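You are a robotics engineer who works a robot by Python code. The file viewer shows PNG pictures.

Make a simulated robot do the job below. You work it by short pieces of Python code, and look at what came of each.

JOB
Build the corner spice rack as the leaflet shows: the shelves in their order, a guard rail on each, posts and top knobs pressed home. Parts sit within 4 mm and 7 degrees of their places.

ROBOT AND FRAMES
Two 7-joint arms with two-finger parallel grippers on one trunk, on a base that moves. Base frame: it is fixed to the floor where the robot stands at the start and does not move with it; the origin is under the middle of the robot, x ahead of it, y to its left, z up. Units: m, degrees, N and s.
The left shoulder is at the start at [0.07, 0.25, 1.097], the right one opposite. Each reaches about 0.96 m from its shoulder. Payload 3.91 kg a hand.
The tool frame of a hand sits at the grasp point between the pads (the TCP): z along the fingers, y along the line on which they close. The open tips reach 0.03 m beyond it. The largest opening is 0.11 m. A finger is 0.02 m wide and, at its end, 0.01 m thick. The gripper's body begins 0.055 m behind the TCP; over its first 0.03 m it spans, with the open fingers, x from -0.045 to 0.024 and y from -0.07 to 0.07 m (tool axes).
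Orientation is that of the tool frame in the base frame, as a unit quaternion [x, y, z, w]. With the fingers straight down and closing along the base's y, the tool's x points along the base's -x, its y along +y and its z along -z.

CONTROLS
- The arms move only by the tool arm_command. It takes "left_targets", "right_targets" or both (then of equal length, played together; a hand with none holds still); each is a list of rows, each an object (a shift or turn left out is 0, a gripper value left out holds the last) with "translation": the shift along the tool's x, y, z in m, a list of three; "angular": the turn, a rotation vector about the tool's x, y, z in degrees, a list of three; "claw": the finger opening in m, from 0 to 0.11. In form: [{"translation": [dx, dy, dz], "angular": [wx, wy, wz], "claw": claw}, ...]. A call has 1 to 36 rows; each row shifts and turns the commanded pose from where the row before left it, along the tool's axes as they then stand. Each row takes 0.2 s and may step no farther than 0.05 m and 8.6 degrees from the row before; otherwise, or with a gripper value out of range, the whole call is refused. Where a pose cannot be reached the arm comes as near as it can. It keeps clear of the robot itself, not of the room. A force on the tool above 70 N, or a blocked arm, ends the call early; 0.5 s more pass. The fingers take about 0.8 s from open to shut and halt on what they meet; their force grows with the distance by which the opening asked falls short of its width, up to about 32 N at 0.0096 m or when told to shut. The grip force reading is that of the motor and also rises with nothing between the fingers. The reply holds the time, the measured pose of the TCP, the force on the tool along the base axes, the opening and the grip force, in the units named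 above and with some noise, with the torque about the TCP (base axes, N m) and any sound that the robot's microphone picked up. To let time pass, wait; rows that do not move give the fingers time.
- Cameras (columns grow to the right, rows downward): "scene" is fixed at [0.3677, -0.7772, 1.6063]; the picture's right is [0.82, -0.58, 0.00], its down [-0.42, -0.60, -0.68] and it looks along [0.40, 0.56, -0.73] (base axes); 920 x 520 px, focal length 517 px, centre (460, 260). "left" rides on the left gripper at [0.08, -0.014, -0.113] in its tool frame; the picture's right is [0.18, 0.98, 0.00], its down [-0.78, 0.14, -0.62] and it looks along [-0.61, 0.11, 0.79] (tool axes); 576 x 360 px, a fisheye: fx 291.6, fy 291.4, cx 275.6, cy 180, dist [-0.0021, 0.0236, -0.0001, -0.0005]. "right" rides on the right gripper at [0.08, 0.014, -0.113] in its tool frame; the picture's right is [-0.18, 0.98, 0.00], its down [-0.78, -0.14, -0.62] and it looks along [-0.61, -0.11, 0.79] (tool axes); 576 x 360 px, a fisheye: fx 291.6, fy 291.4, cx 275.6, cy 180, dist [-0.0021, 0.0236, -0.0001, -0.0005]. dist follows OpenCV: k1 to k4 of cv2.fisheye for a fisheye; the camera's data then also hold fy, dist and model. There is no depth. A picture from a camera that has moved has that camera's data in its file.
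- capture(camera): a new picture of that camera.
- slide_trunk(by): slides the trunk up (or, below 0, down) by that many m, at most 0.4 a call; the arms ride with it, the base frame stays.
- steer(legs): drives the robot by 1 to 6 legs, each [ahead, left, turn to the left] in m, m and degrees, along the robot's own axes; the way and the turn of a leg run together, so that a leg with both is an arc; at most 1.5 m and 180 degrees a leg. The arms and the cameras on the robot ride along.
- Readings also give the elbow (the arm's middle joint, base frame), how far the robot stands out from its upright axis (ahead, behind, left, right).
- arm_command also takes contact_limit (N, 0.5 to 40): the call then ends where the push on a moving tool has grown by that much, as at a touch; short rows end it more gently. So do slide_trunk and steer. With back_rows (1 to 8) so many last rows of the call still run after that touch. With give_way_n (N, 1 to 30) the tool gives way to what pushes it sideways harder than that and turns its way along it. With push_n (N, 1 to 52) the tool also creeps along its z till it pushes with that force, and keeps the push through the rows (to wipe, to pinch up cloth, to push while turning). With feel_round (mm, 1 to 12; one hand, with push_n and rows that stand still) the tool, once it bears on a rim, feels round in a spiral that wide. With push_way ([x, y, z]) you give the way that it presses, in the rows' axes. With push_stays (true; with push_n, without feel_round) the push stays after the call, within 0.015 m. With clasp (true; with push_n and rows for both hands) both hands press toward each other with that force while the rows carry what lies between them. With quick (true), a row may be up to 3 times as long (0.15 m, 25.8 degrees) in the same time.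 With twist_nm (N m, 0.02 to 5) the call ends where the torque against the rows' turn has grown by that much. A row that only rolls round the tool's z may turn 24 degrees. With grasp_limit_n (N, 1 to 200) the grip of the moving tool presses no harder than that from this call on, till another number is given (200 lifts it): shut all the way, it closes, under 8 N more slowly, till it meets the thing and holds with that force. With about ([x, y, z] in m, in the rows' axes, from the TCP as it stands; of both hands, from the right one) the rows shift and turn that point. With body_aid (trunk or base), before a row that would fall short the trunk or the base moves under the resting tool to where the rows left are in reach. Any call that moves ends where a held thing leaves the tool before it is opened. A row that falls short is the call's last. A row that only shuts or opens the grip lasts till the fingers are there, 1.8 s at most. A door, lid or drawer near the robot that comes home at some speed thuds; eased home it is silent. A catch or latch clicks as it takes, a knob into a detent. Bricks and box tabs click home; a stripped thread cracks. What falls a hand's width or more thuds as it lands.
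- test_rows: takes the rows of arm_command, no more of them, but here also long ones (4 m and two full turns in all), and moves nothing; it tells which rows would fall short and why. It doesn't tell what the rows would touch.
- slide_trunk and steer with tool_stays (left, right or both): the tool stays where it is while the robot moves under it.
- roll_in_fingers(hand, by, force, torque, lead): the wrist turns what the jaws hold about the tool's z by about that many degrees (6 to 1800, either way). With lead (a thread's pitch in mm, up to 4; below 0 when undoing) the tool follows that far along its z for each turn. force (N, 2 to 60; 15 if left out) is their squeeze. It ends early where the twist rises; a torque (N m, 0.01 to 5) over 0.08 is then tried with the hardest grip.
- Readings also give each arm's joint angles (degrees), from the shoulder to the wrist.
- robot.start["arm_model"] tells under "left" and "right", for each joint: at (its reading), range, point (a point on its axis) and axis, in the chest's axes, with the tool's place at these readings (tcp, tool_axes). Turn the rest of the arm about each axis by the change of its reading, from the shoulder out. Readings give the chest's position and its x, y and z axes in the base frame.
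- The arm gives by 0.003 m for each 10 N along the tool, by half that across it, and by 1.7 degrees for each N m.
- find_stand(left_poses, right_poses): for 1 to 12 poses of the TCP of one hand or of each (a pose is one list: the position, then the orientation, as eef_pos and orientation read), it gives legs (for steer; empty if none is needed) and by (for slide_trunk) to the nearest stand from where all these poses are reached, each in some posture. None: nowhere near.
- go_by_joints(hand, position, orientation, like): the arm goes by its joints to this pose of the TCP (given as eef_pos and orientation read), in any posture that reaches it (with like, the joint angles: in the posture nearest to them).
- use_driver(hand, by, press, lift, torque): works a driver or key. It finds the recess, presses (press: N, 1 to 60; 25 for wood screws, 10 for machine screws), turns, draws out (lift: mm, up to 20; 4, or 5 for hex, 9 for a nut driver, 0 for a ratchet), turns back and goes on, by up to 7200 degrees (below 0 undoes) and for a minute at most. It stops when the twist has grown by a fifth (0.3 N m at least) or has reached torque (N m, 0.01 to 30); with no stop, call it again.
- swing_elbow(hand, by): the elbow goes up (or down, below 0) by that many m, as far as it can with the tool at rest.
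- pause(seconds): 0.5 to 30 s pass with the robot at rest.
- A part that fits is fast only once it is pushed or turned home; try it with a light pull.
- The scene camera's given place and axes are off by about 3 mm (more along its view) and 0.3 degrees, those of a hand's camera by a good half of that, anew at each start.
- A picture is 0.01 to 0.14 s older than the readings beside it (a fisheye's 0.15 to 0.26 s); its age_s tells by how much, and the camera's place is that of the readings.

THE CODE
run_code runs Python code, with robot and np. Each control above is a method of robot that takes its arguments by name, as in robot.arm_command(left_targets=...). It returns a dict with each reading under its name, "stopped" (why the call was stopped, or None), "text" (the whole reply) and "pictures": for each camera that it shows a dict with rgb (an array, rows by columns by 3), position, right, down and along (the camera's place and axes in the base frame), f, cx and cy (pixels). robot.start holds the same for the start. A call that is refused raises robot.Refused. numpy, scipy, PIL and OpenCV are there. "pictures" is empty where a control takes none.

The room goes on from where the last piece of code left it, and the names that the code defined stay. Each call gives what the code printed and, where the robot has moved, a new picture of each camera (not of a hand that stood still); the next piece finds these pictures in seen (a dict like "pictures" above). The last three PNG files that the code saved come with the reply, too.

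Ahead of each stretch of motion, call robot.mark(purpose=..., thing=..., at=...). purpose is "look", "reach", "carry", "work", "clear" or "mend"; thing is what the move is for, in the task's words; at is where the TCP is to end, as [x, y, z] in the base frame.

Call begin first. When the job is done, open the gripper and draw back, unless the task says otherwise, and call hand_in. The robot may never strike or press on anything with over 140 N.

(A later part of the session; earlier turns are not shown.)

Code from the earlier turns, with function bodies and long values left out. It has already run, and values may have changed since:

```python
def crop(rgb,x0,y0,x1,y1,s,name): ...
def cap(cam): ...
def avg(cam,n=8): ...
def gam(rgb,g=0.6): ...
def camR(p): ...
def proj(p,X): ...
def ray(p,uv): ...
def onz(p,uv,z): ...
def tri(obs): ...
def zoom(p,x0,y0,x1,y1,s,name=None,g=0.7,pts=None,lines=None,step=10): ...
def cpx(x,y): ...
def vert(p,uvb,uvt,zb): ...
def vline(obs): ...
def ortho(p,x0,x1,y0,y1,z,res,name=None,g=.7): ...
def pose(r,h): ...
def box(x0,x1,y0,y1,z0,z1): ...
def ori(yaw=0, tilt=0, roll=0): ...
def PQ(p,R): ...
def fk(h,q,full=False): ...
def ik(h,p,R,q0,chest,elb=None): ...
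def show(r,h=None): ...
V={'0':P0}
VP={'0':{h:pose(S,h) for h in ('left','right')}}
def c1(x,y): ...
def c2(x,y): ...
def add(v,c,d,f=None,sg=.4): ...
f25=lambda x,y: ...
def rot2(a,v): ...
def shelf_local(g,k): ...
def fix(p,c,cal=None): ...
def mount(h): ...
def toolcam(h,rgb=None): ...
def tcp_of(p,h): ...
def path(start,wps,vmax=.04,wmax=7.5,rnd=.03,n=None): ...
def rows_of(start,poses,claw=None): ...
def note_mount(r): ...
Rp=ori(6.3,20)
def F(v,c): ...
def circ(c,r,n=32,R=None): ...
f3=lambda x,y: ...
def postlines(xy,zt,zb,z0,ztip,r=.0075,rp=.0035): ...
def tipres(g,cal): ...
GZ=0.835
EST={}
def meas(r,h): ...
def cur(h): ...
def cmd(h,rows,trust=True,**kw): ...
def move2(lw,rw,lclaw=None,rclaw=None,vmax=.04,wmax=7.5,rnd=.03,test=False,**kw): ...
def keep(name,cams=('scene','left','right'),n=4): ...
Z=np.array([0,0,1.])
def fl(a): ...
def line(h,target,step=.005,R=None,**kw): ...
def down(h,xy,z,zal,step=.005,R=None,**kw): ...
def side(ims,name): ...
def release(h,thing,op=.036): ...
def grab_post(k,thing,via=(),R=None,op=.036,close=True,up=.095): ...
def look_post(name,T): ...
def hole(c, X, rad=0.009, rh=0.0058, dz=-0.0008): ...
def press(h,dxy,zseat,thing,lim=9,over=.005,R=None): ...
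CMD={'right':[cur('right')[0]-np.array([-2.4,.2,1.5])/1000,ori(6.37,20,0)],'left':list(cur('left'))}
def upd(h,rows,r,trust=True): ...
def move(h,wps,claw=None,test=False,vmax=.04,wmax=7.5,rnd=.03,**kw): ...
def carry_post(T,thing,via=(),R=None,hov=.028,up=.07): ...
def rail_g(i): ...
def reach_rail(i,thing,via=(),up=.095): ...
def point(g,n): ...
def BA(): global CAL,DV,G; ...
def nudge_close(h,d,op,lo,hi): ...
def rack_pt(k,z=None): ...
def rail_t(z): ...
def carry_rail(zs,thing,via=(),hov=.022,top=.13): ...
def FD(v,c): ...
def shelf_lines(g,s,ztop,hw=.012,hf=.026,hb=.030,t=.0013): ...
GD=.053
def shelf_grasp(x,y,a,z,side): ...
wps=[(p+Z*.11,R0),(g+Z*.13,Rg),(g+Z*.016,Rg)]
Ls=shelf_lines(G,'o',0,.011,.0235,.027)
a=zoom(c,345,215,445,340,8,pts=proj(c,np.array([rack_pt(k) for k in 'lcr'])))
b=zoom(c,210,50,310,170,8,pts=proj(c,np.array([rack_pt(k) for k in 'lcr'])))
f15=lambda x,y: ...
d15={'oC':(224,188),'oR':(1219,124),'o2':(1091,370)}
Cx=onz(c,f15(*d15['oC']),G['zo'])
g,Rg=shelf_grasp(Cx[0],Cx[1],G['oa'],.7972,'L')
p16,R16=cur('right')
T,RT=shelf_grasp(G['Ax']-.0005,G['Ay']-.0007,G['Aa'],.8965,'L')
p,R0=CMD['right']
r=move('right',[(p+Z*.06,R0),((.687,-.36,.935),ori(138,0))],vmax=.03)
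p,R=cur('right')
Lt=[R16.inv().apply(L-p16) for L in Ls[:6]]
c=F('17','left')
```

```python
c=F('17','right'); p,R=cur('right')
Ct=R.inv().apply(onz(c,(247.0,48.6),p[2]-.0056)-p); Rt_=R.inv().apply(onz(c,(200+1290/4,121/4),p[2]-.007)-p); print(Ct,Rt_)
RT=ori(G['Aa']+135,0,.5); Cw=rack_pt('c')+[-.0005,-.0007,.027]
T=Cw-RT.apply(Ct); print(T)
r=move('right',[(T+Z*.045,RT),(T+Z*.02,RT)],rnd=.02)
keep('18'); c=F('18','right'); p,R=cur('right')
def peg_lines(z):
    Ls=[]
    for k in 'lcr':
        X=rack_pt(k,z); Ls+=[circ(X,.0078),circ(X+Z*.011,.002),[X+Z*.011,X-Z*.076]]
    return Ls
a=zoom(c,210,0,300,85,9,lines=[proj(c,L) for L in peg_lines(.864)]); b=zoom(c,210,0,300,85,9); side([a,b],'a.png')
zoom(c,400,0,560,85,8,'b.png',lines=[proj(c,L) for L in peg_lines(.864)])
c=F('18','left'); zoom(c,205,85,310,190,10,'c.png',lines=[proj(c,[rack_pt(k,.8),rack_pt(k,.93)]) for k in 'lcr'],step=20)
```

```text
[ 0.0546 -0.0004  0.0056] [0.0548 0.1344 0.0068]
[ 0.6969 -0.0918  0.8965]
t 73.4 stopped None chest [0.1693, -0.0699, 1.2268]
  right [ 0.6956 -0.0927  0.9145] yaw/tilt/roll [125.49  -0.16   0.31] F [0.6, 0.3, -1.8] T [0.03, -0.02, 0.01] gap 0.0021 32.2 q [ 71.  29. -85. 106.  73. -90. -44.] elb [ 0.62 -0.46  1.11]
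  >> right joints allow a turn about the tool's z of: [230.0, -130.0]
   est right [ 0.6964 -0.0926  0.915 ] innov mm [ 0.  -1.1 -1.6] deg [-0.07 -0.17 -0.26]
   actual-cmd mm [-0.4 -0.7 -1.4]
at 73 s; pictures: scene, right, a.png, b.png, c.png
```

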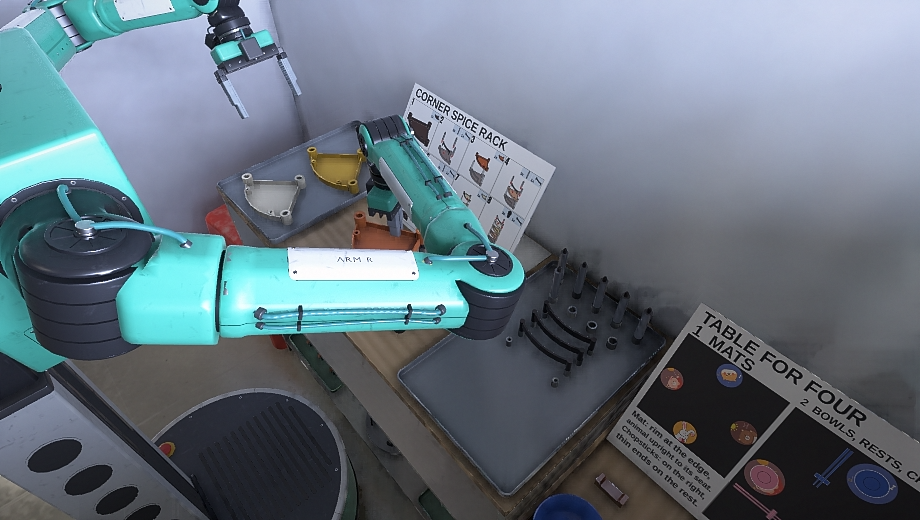

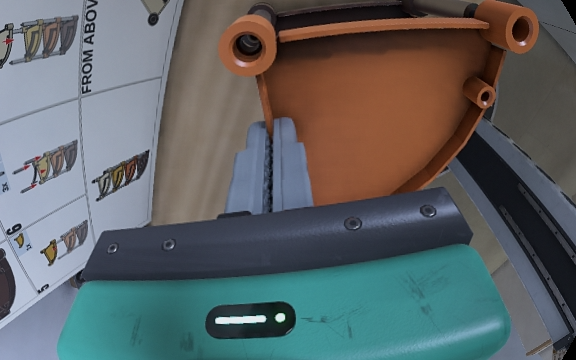

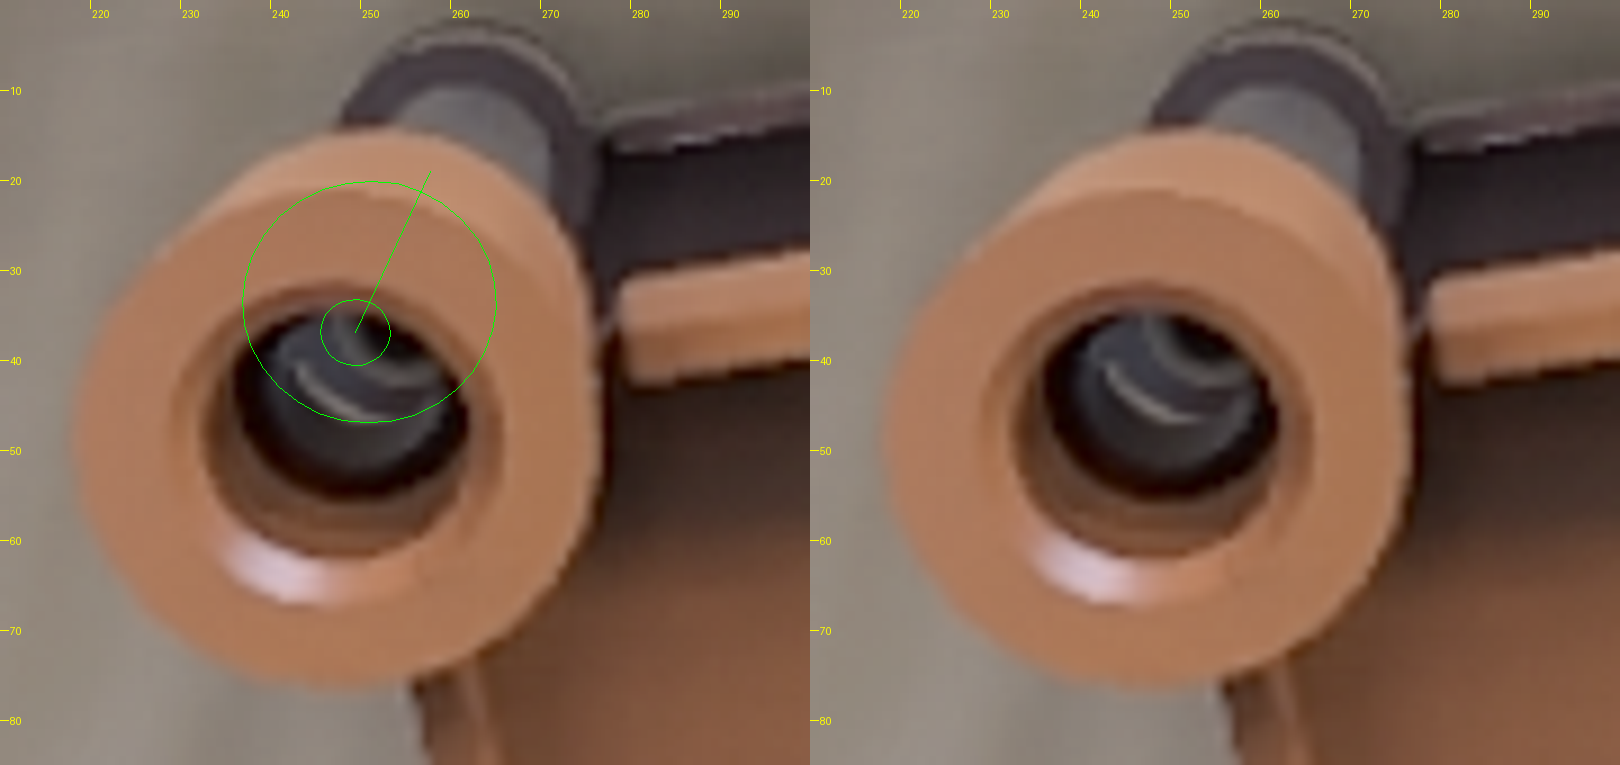

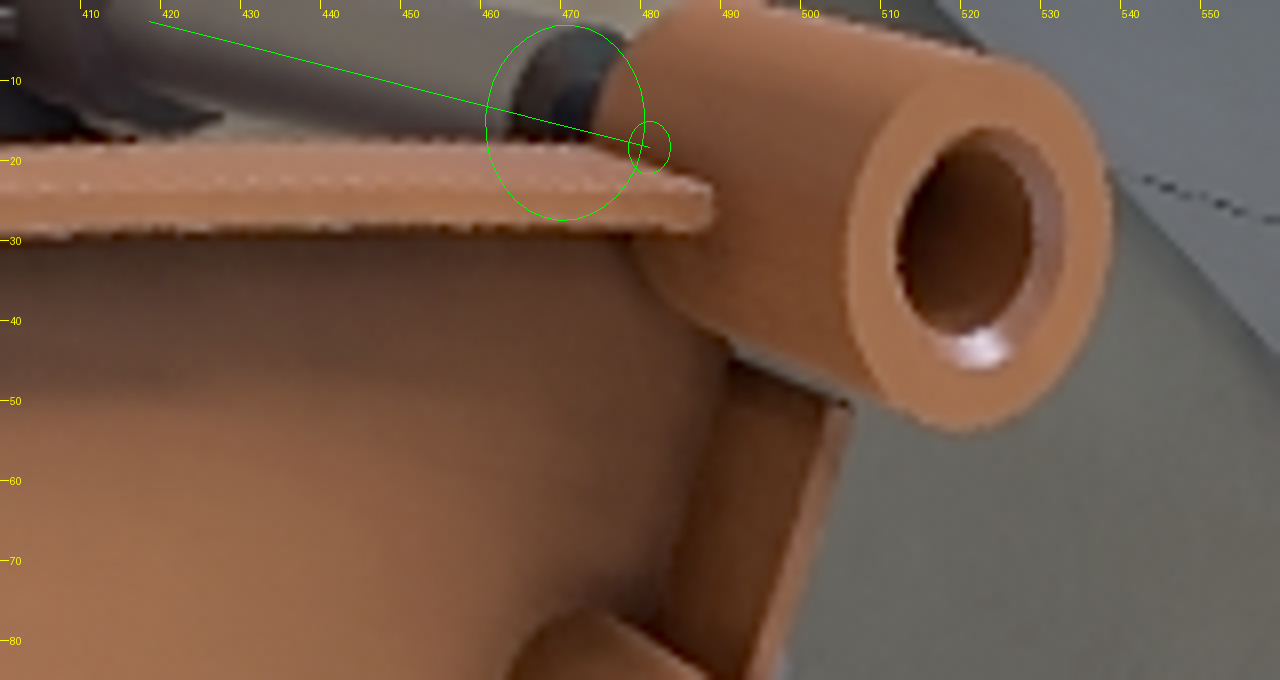

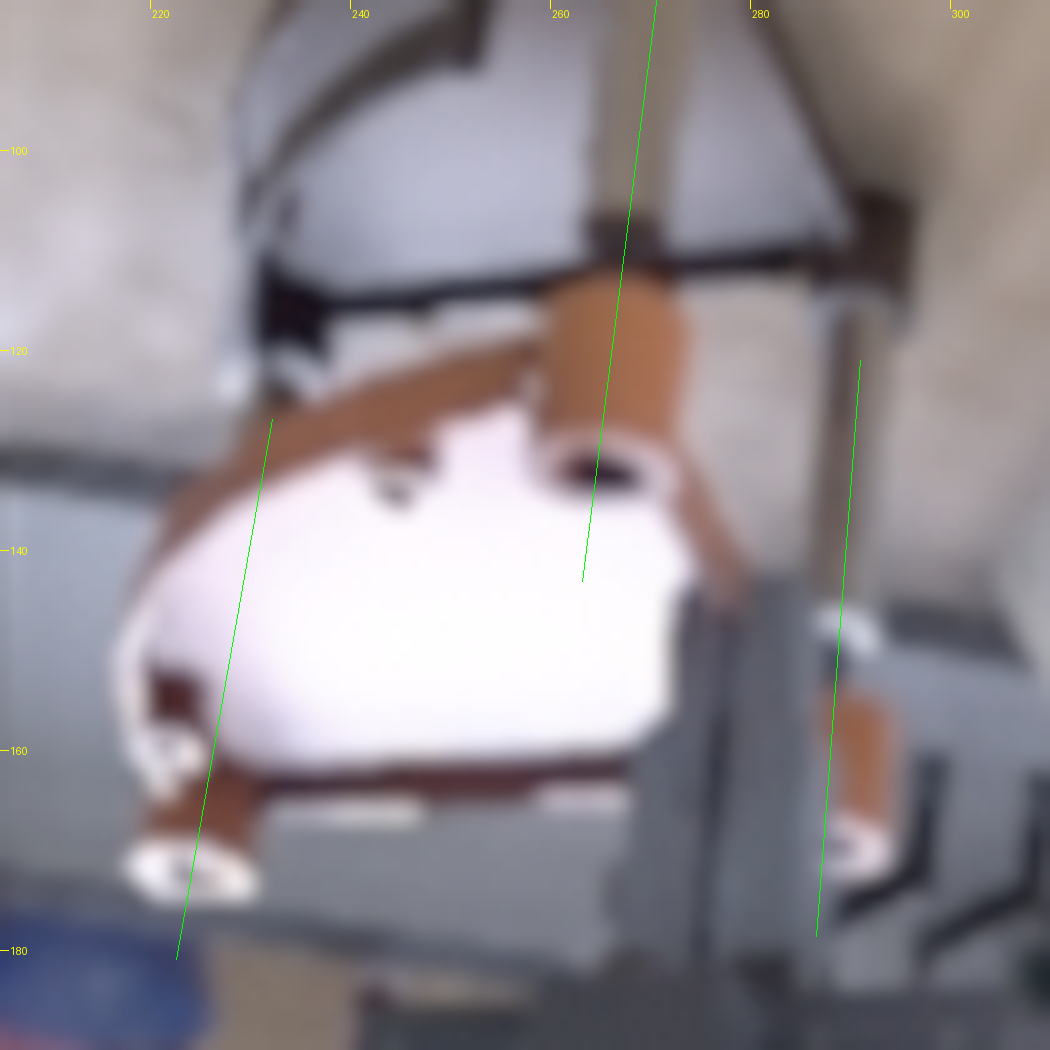

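```python
c=F('18','right'); p,R=cur('right')
Cb=p+R.apply(Ct); Rb=p+R.apply(Rt_)
pc=onz(c,(254.2,33.2),.864); pc2=onz(c,(261.7,18.5),.788); pr_=onz(c,(473.2,15.2),.864)
print((pc-Cb)*1000,(pc2-Cb)*1000,(pr_-Rb)*1000)
d=((pc+pc2)/2-Cb+pr_-Rb)[:2]/2; print(d)
assert np.linalg.norm(d)<.003
r=down('right',p[:2]+d,.894,p[2]-.006,step=.003,contact_limit=4)
keep('19'); c=F('19','right')
zoom(c,200,0,560,220,4,'a.png',step=20,lines=[proj(c,cur('right')[0]+cur('right')[1].apply(L)) for L in Lt])
c=F('19','left'); zoom(c,205,85,310,190,10,'c.png',lines=[proj(c,circ(rack_pt(k,.891),.012)) for k in 'lcr'],step=20)
```

```text
[ -0.4607   0.6215 -45.4889] [  -1.5642   -0.0442 -121.4889] [ -0.3445   0.145  -45.1041]
[-0.0007  0.0002]
t 75.8 stopped stopped in row 8 (right hand): the force on the tool changed by as much as was asked; the commanded pose now lies on the row's line, as far along as the tool got chest [0.1691, -0.07, 1.2267]
  right [ 0.6952 -0.0911  0.8963] yaw/tilt/roll [125.59  -0.11   0.46] F [-0.2, -0.1, -0.4] T [0.04, 0.02, 0.02] gap 0.0021 32.2 q [ 70.  29. -86. 104.  72. -89. -44.] elb [ 0.62 -0.46  1.1 ]
  >> right joints allow a turn about the tool's z of: [230.0, -130.0] | stopped in row 8 (right hand): the force on the tool changed by as much as was asked; the commanded pose now lies on the row's line, as far along as the tool got
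   est right [ 0.6958 -0.0917  0.897 ] innov mm [0.  0.7 3. ] deg [0.09 0.09 0.  ]
   actual-cmd mm [-0.3 -0.1  0. ]
at 76 s; pictures: scene, right, a.png, c.png
```

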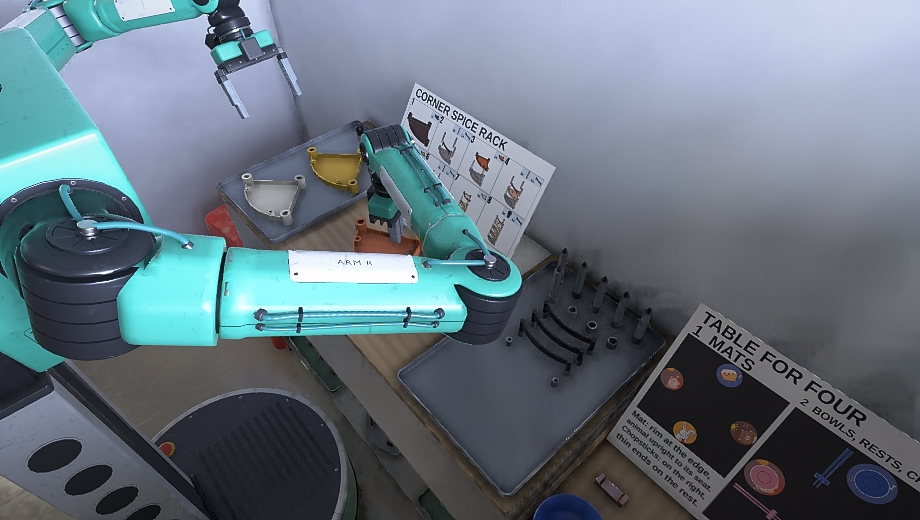

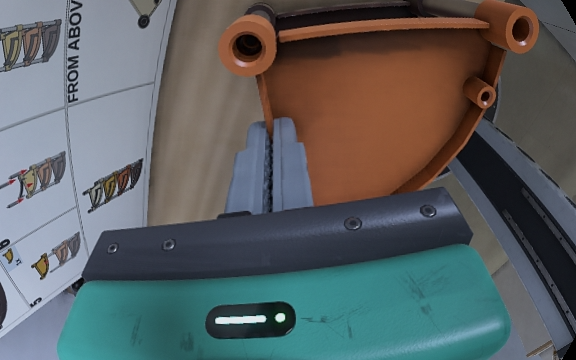

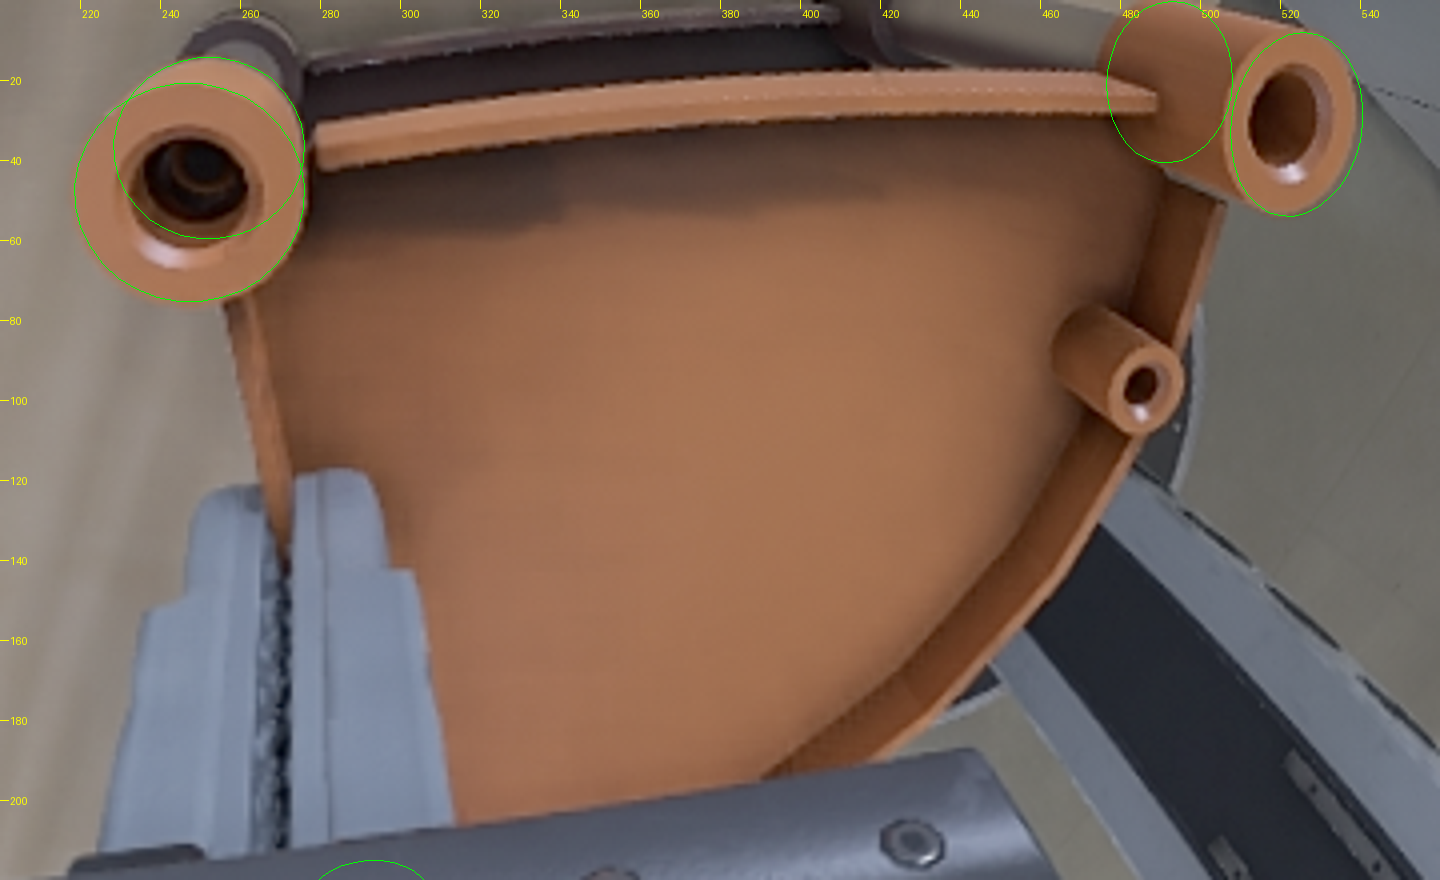

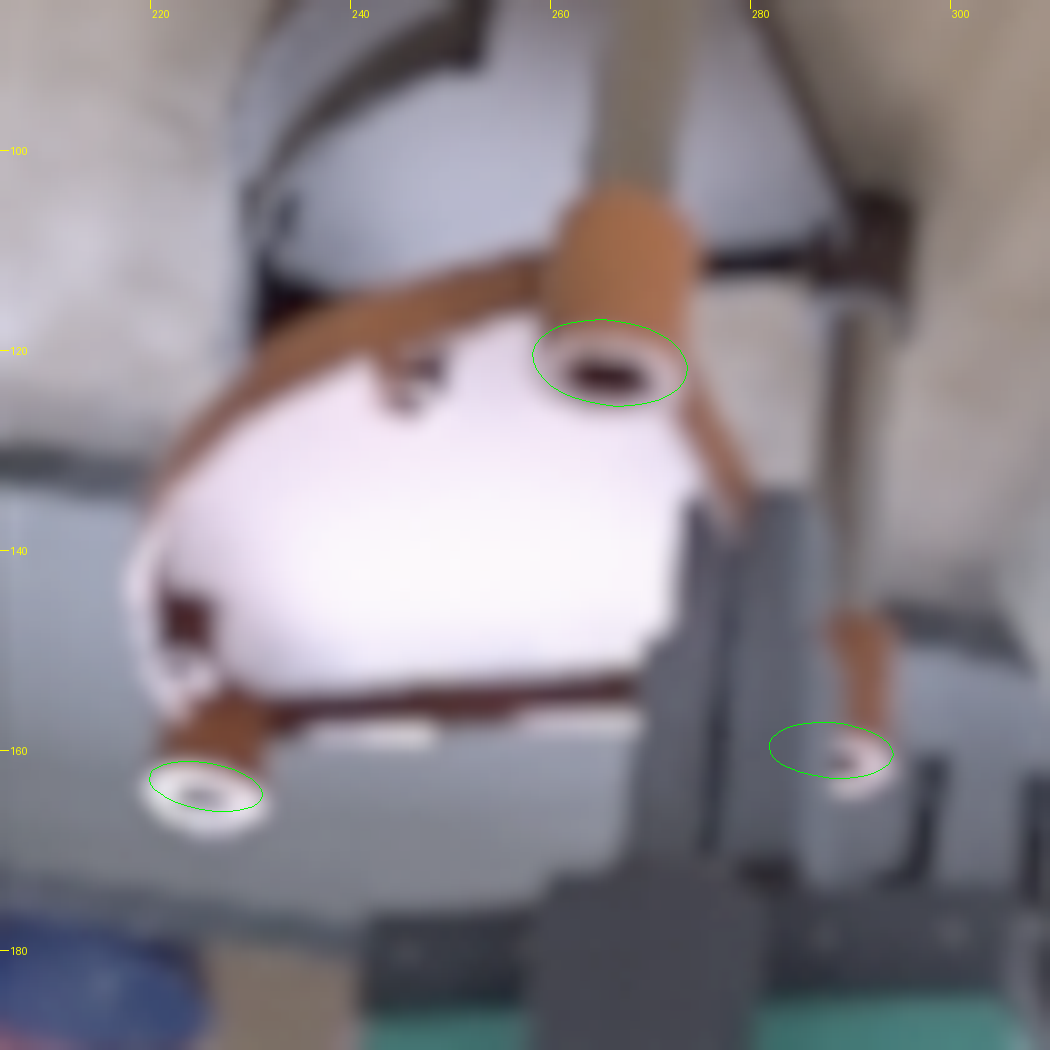

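```python
p,R=cur('right'); Cb=p+R.apply(Ct); Rb=p+R.apply(Rt_)
print(Cb,Rb,np.degrees(np.arctan2(*(Rb-Cb)[1::-1]))+135)
G['Ax'],G['Ay'],G['Aa']=.7282,-.1358,-9.4
ZL=[.788,.8912,.9944,1.0976]
PB=.0548  # TCP above the post's lower shoulder in the present calibration
def edge_v(rgb,u,v0,v1,sign):
    col=np.sqrt(rgb[:,int(u)-2:int(u)+3].astype(float).mean((1,2))); d=sign*np.diff(col); i=v0+d[v0:v1].argmax()
    w=np.maximum(d[i-1:i+2],0); return (w*np.arange(i-1,i+2)).sum()/w.sum()+1
def inhand(rgb):
    vb=edge_v(rgb,268,77,90,1); vt=edge_v(rgb,273,194,208,-1)
    dx,dz=np.linalg.solve([[1.27,1.03],[1.,2.07]],[vb-REF[0],vt-REF[1]]); return np.round([dx,dz,vb,vt],2)
REF=(0,0); REF=inhand(V['5']['right']['rgb'])[2:]; print(REF,[inhand(V[k]['right']['rgb']) for k in '589'])
c=F('6','right'); print('ref seat',onz(c,(267.9,90.6),VP['6']['right'][0][2]-PB)-VP['6']['right'][0])
POFF=(onz(c,(267.9,90.6),VP['6']['right'][0][2]-PB)-VP['6']['right'][0]); POFF=VP['6']['right'][1].inv().apply(POFF)
def carry_post(T,thing,via=(),R=None,hov=.026,up=.07):
    p,R0=CMD['right']; R=Rp if R is None else R; Tt=T-R.apply(POFF)
    robot.mark(purpose='carry',thing=thing,at=fl(Tt))
    return move('right',[(p+Z*up,R0)]+list(via)+[(Tt+Z*(hov+.04),R),(Tt+Z*hov,R)])
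def look_post(name,T):
    keep(name); c=F(name,'right'); p,R=cur('right')
    ih=inhand(c['rgb']); hd=-R.apply([1,0,0]); hd[2]=0; hd/=np.linalg.norm(hd)
    B=p+R.apply(POFF)+hd*ih[0]/1000+Z*ih[1]/1000
    H,s=hole(c,[*B[:2],T[2]])
    Ls=[circ(B+Z*.076,.004),circ(B,.0078),circ(H,.012)]
    a=zoom(c,225,35,315,215,6,g=.6,lines=[proj(c,L) for L in Ls],step=10)
    cl=F(name,'left'); u,v=proj(cl,[*p[:2],T[2]])[0]
    try:
        b=zoom(cl,u-30,v-30,u+30,v+60,12,lines=[proj(cl,[[*B[:2],T[2]-.03],[*B[:2],T[2]+.1]])]); side([a,b],'a.png')
    except Exception as e: a.save('a.png')
    d=(H-B)[:2]*1000; zs=p[2]-(B[2]-T[2])
    print('inhand',ih,'hole',H,s,'d',d,'zseat',zs); return d,zs
release('right','orange shelf',.022)
grab_post('f3','fourth post',via=[((.78,-.335,.965),ori(30,15))],up=.06,close=False)
def close_post(k):
    d=(np.r_[point(G,k)[:2],GZ]-cur('right')[0])*1000; print('off',d); assert np.linalg.norm(d)<5
    return nudge_close('right',d*.8 if np.linalg.norm(d[:2])>1.2 else (0,0,0),.024,.013,.017)
close_post('f3')
T=rack_pt('c',ZL[1])
carry_post(T,'fourth post',via=[((.80,-.335,.985),Rp)])
d,zs=look_post('20',T)
```

```text
[ 0.7278 -0.1359  0.8914] [ 0.6183 -0.2145  0.8911] -9.336746412680156
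[ 81.06 199.76] [array([ -0.  ,   0.  ,  81.06, 199.76]), array([  1.16,   1.88,  84.47, 204.8 ]), array([ -1.19,   0.31,  79.86, 199.2 ])]
ref seat [ 0.001   0.0003 -0.0548]
t 76.4 stopped None chest [0.1692, -0.0699, 1.2268]
  right [ 0.6956 -0.091   0.8965] yaw/tilt/roll [125.59  -0.11   0.46] F [0.2, 0.6, -0.1] T [0.01, 0.03, -0.01] gap 0.0221 0.1 q [ 70.  29. -86. 104.  72. -89. -45.] elb [ 0.62 -0.46  1.1 ]
  >> right joints allow a turn about the tool's z of: [230.0, -130.0]
   est right [ 0.696  -0.0917  0.8971] innov mm [0.4 0.1 0.2] deg [-0.01  0.02 -0.  ]
   actual-cmd mm [-0.1  0.   0.1]
t 82.1 stopped None chest [0.1718, -0.0712, 1.2269]
  right [ 0.9127 -0.3372  0.838 ] yaw/tilt/roll [ 6.28 19.96 -0.06] F [0.0, 0.0, 0.0] T [0.01, 0.01, 0.01] gap 0.0364 0.1 q [ 59.  45. -72.  79.  58. -65.  35.] elb [ 0.55 -0.55  1.08]
  >> right joints allow a turn about the tool's z of: [200.0, -210.0]
   est right [ 0.9129 -0.337   0.8378] innov mm [-0.9  1.9  2.7] deg [-0.12  0.13  0.05]
   actual-cmd mm [-1.2  1.4  2.6]
off [ 1.3478 -1.5161 -2.8437]
t 82.8 stopped None chest [0.1695, -0.071, 1.227]
  right [ 0.914  -0.3386  0.8349] yaw/tilt/roll [ 6.17 19.96 -0.04] F [-0.8, 1.0, 3.2] T [0.01, 0.09, -0.06] gap 0.0148 31.6 q [ 59.  45. -72.  78.  58. -64.  35.] elb [ 0.55 -0.55  1.08]
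  >> right joints allow a turn about the tool's z of: [200.0, -210.0]
   est right [ 0.9142 -0.3383  0.8354] innov mm [ 0.5 -0.2 -0.4] deg [ 0.06  0.03 -0.07]
   actual-cmd mm [-0.9  1.2  2.2]
t 86.6 stopped None chest [0.17, -0.0706, 1.2268]
  right [ 0.7285 -0.1364  0.9727] yaw/tilt/roll [ 6.28 19.96 -0.06] F [-0.3, 0.3, 0.2] T [0.0, -0.01, 0.01] gap 0.0148 31.6 q [ 66.  37. -73. 117.  54. -94.  73.] elb [ 0.59 -0.5   1.09]
  >> right joints allow a turn about the tool's z of: [120.0, -260.0]
   est right [ 0.7284 -0.1365  0.9724] innov mm [ 1.8 -1.9 -1.9] deg [-0.02  0.06 -0.03]
   actual-cmd mm [ 1.2 -0.4  0.3]
inhand [ -0.41   0.73  81.3  200.87] hole [ 0.7292 -0.1357  0.8912] 5.21 d [0.2 0.6] zseat 0.9452698962619582
at 87 s; pictures: scene, right, a.png
```

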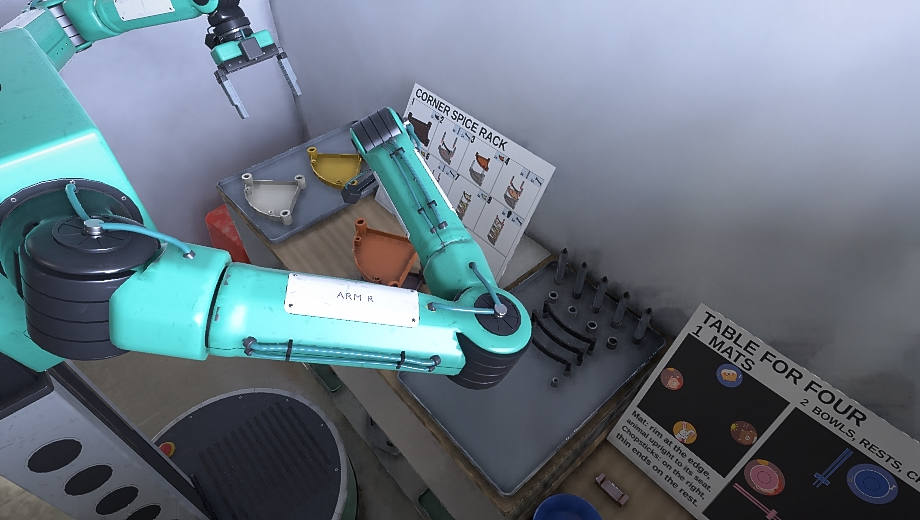

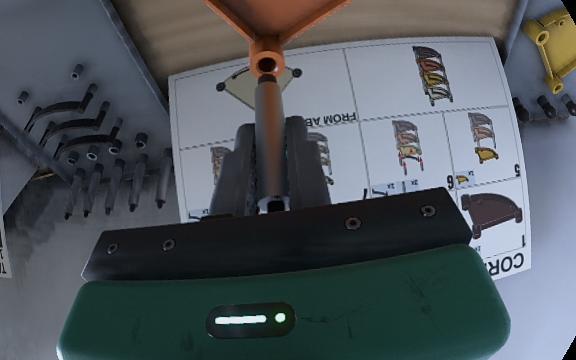

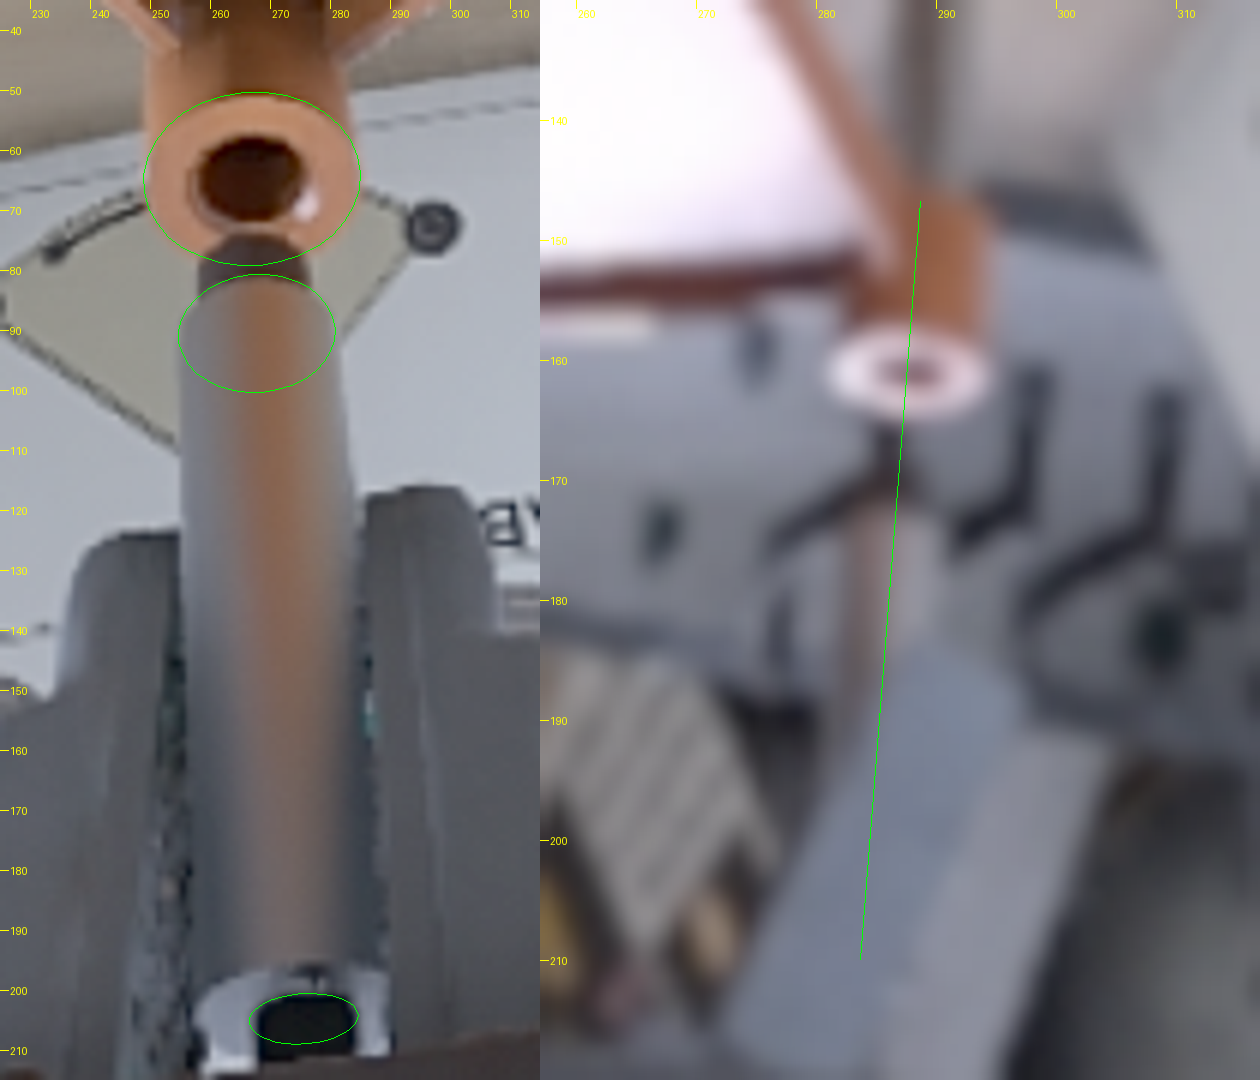

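```python
r=press('right',d*.8,zs,'fourth post')
if r['snap']:
    release('right','fourth post')
    grab_post('k0','fifth post',via=[((.80,-.33,1.01),Rp)],up=.09,close=False)
    close_post('k0')
    T=rack_pt('l',ZL[1])
    carry_post(T,'fifth post',via=[((.90,-.495,.945),Rp),((.665,-.20,1.015),Rp)])
    d,zs=look_post('21',T)
```

```text
t 88.8 stopped stopped in row 7 (right hand): the force on the tool changed by as much as was asked; the commanded pose now lies on the row's line, as far along as the tool got chest [0.1708, -0.071, 1.2289]
  right [ 0.7266 -0.1376  0.9454] yaw/tilt/roll [ 6.14 19.93 -0.15] F [1.9, -1.4, 1.5] T [0.04, -0.08, -0.02] gap 0.0148 31.5 q [ 64.  37. -76. 116.  51. -92.  74.] elb [ 0.59 -0.5   1.09]
  >> right joints allow a turn about the tool's z of: [130.0, -270.0] | heard: snap | stopped in row 7 (right hand): the force on the tool changed by as much as was asked; the commanded pose now lies on the row's line, as far along as the tool got
   est right [ 0.7272 -0.1366  0.9455] innov mm [-1.3 -0.5  5.3] deg [-0.11 -0.05 -0.04]
   actual-cmd mm [-0.1 -0.8 -0. ]
SNAP
t 89.4 stopped None chest [0.1706, -0.0708, 1.229]
  right [ 0.725  -0.1364  0.9453] yaw/tilt/roll [ 6.26 19.95 -0.17] F [-0.1, 0.1, 0.0] T [0.03, 0.02, -0.01] gap 0.0358 0.0 q [ 64.  37. -76. 116.  51. -92.  74.] elb [ 0.59 -0.5   1.09]
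  >> right joints allow a turn about the tool's z of: [130.0, -270.0]
   est right [ 0.7264 -0.1364  0.9452] innov mm [-1.6  0.2 -0.7] deg [-0.03  0.01  0.05]
   actual-cmd mm [-0.8 -0.7 -0.3]
t 94.2 stopped None chest [0.1716, -0.0725, 1.2276]
  right [ 0.9798 -0.5066  0.835 ] yaw/tilt/roll [ 6.17 19.96 -0.04] F [-0.6, -0.1, 0.2] T [0.0, 0.0, -0.02] gap 0.0358 0.0 q [ 60.  45. -65.  52.  70. -60.   4.] elb [ 0.55 -0.56  1.09]
  >> right joints allow a turn about the tool's z of: [170.0, -170.0]
   est right [ 0.9791 -0.5067  0.8351] innov mm [ 1.5  2.4 -0.4] deg [ 0.07  0.04 -0.05]
   actual-cmd mm [-0.3  0.5  0.1]
off [ 0.2916 -0.5539 -0.0614]
t 95.0 stopped None chest [0.1715, -0.0725, 1.2276]
  right [ 0.9795 -0.5071  0.835 ] yaw/tilt/roll [ 6.25 19.82 -0.16] F [-1.0, 0.3, -0.1] T [-0.02, -0.03, -0.01] gap 0.0149 31.9 q [ 60.  45. -65.  52.  70. -60.   4.] elb [ 0.55 -0.56  1.09]
  >> right joints allow a turn about the tool's z of: [170.0, -170.0]
   est right [ 0.9791 -0.5067  0.835 ] innov mm [ 0.  -0.1 -0. ] deg [-0.08  0.1   0.03]
   actual-cmd mm [-0.2  0.4  0. ]
t 100.3 stopped None chest [0.1708, -0.0698, 1.2276]
  right [ 0.647  -0.0252  0.9706] yaw/tilt/roll [ 6.07 19.97  0.1 ] F [0.6, -0.3, -0.8] T [0.0, -0.01, -0.02] gap 0.0149 32.3 q [ 71.  21. -84. 119.  54. -99.  93.] elb [ 0.63 -0.4   1.11]
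  >> right joints allow a turn about the tool's z of: [90.0, -280.0]
   est right [ 0.6475 -0.025   0.9708] innov mm [-2.3  0.3 -1.3] deg [ 0.17 -0.09 -0.1 ]
   actual-cmd mm [-0.9  1.3 -1.1]
inhand [  0.03  -0.01  81.09 199.77] hole [ 0.6511 -0.0275  0.8912] 4.51 d [ 2.4 -2.8] zseat 0.9460079499949549
at 100 s; pictures: scene, right, a.png
```

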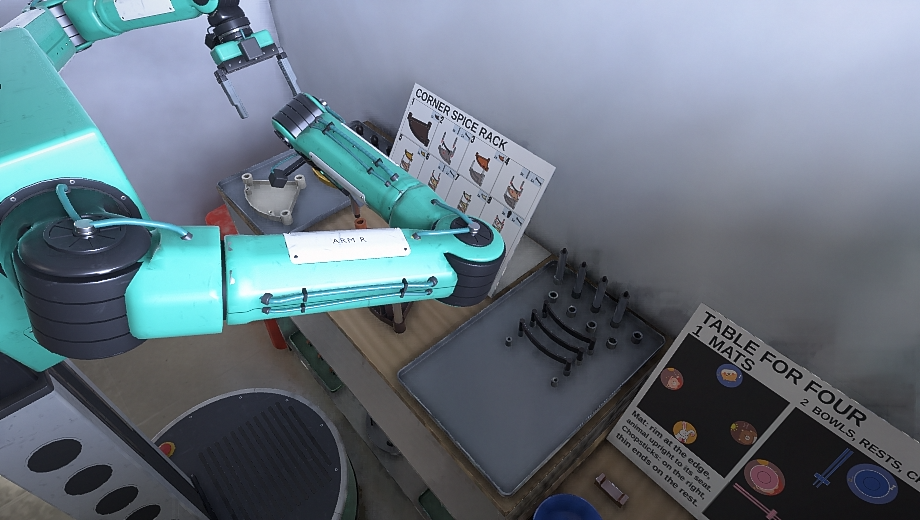

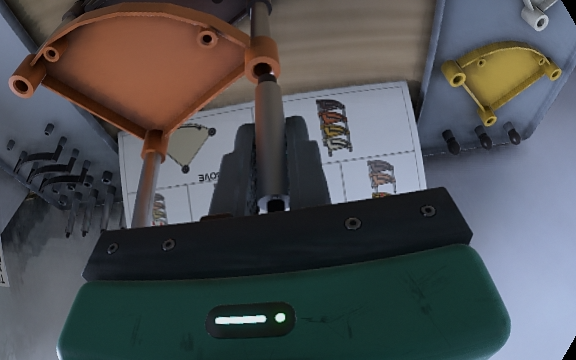

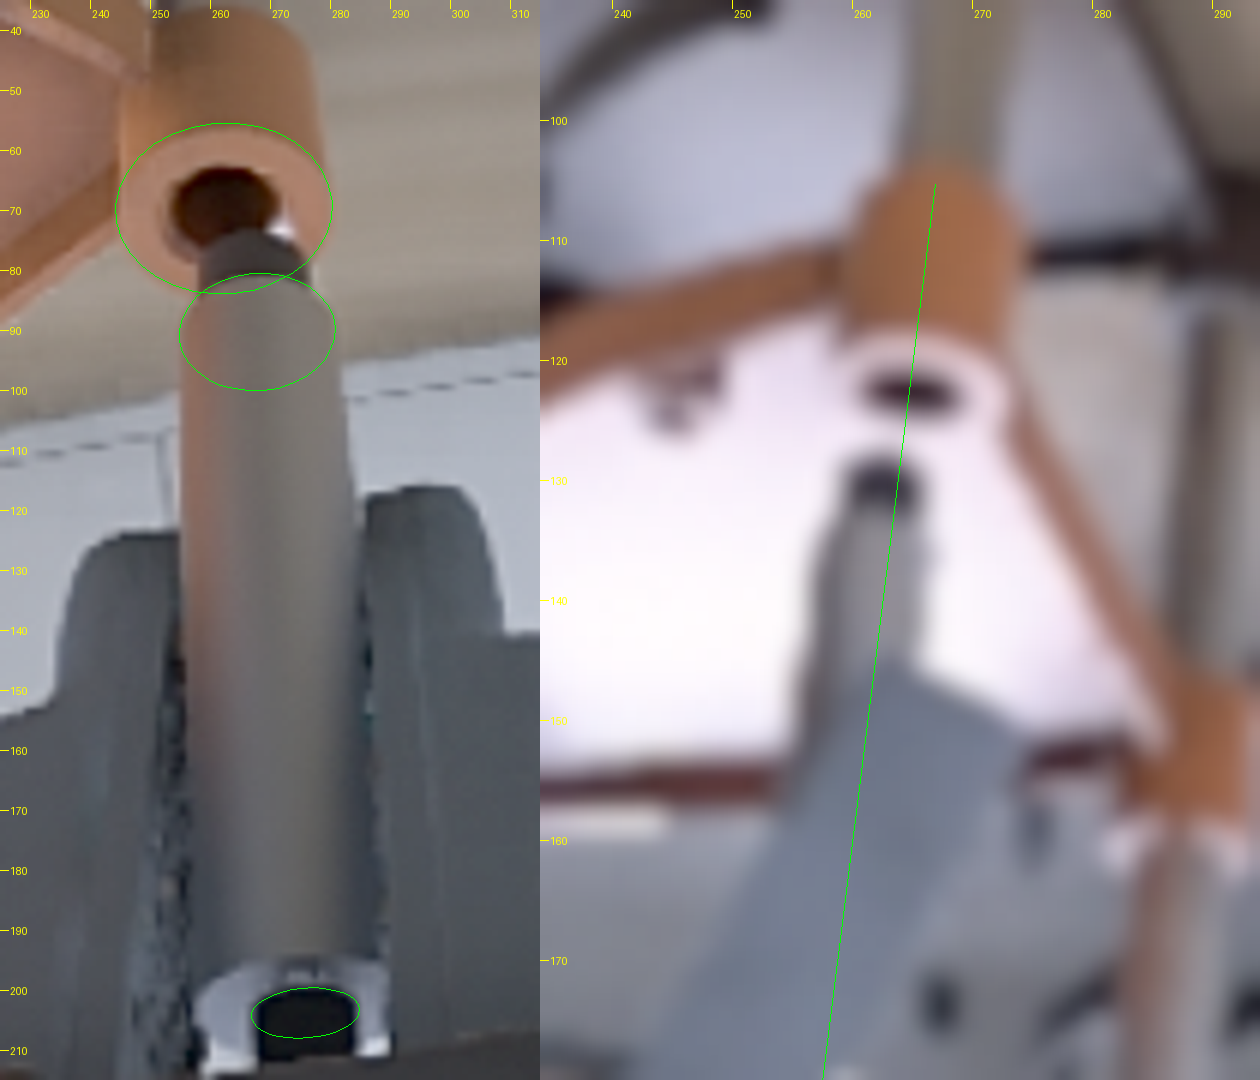

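```python
def press(h,dxy,zseat,thing,lim=9,over=.005,R=None,step=.005):
    p,_=cur(h); xy=p[:2]+np.array(dxy)/1000
    robot.mark(purpose='work',thing=thing,at=fl([*xy,zseat]))
    r=down(h,xy,zseat-over,p[2]-.006,R=R,contact_limit=lim,step=step); r['snap']='snap' in r['text']; print('SNAP' if r['snap'] else 'no snap'); return r
r=press('right',(2.1,-2.6),zs,'fifth post')
if r['snap']:
    release('right','fifth post')
    grab_post('k1','sixth post',via=[((.77,-.28,1.035),Rp)],up=.095,close=False)
    close_post('k1')
    T=rack_pt('r',ZL[1])
    carry_post(T,'sixth post',via=[((.895,-.445,.945),Rp)])
    d,zs=look_post('22',T)
```

```text
t 102.3 stopped stopped in row 6 (right hand): the force on the tool changed by as much as was asked; the commanded pose now lies on the row's line, as far along as the tool got chest [0.1709, -0.0694, 1.2275]
  right [ 0.6488 -0.0278  0.9456] yaw/tilt/roll [ 6.09 19.97  0.21] F [0.6, 2.4, 1.2] T [0.05, 0.04, 0.02] gap 0.0149 32.1 q [ 69.  22. -86. 118.  51. -97.  92.] elb [ 0.63 -0.41  1.09]
  >> right joints allow a turn about the tool's z of: [100.0, -290.0] | heard: snap | stopped in row 6 (right hand): the force on the tool changed by as much as was asked; the commanded pose now lies on the row's line, as far along as the tool got
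   est right [ 0.6493 -0.0277  0.9451] innov mm [-0.3 -0.1  4.1] deg [0.16 0.03 0.01]
   actual-cmd mm [-1.2  1.2 -0. ]
SNAP
t 103.1 stopped None chest [0.1707, -0.0698, 1.2276]
  right [ 0.6498 -0.0298  0.9455] yaw/tilt/roll [ 6.09 19.97  0.21] F [0.3, 0.8, -0.5] T [-0.01, -0.01, -0.01] gap 0.0359 0.0 q [ 69.  22. -86. 118.  51. -97.  92.] elb [ 0.63 -0.4   1.1 ]
  >> right joints allow a turn about the tool's z of: [100.0, -290.0]
   est right [ 0.6497 -0.0288  0.9454] innov mm [ 0.9 -2.2  0.6] deg [-0.01 -0.02 -0.03]
   actual-cmd mm [-0.7  0.1  0.3]
t 108.3 stopped None chest [0.1715, -0.0715, 1.2295]
  right [ 0.9721 -0.4582  0.8375] yaw/tilt/roll [ 6.3  20.19  0.04] F [-0.4, 0.0, -0.7] T [0.0, 0.02, 0.0] gap 0.0359 0.1 q [ 64.  46. -76.  58.  72. -57.  14.] elb [ 0.56 -0.56  1.1 ]
  >> right joints allow a turn about the tool's z of: [160.0, -180.0]
   est right [ 0.9723 -0.4577  0.8357] innov mm [0.2 0.2 2.2] deg [-0.16 -0.18  0.13]
   actual-cmd mm [-1.4 -0.2  0.6]
off [ 1.5616  0.1715 -0.6772]
t 109.0 stopped None chest [0.1714, -0.0715, 1.2295]
  right [ 0.9732 -0.4586  0.8345] yaw/tilt/roll [ 6.3  20.19  0.04] F [-0.3, -0.7, 0.1] T [-0.03, -0.01, 0.01] gap 0.0149 32.4 q [ 64.  46. -76.  58.  72. -57.  13.] elb [ 0.55 -0.55  1.11]
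  >> right joints allow a turn about the tool's z of: [160.0, -180.0]
   est right [ 0.9734 -0.4579  0.8346] innov mm [-0.4 -0.7 -1.2] deg [ 0.   -0.05 -0.01]
   actual-cmd mm [-1.5 -0.4  0.1]
t 112.8 stopped None chest [0.1701, -0.071, 1.2262]
  right [ 0.6177 -0.2148  0.9721] yaw/tilt/roll [ 6.28 20.19 -0.07] F [-0.2, 0.2, 0.2] T [0.01, -0.01, 0.02] gap 0.0149 31.9 q [ 67.  52. -80. 139.  54. -92.  83.] elb [ 0.53 -0.59  1.13]
  >> right joints allow a turn about the tool's z of: [110.0, -280.0]
   est right [ 0.6177 -0.2144  0.9721] innov mm [2.5 0.6 0.7] deg [-0.05 -0.02 -0.04]
   actual-cmd mm [0.3 0.2 0.1]
inhand [  0.56   1.49  83.31 203.41] hole [ 0.6176 -0.2165  0.8912] 5.34 d [-2.  -2.4] zseat 0.9445053007114184
at 113 s; pictures: scene, right, a.png
```

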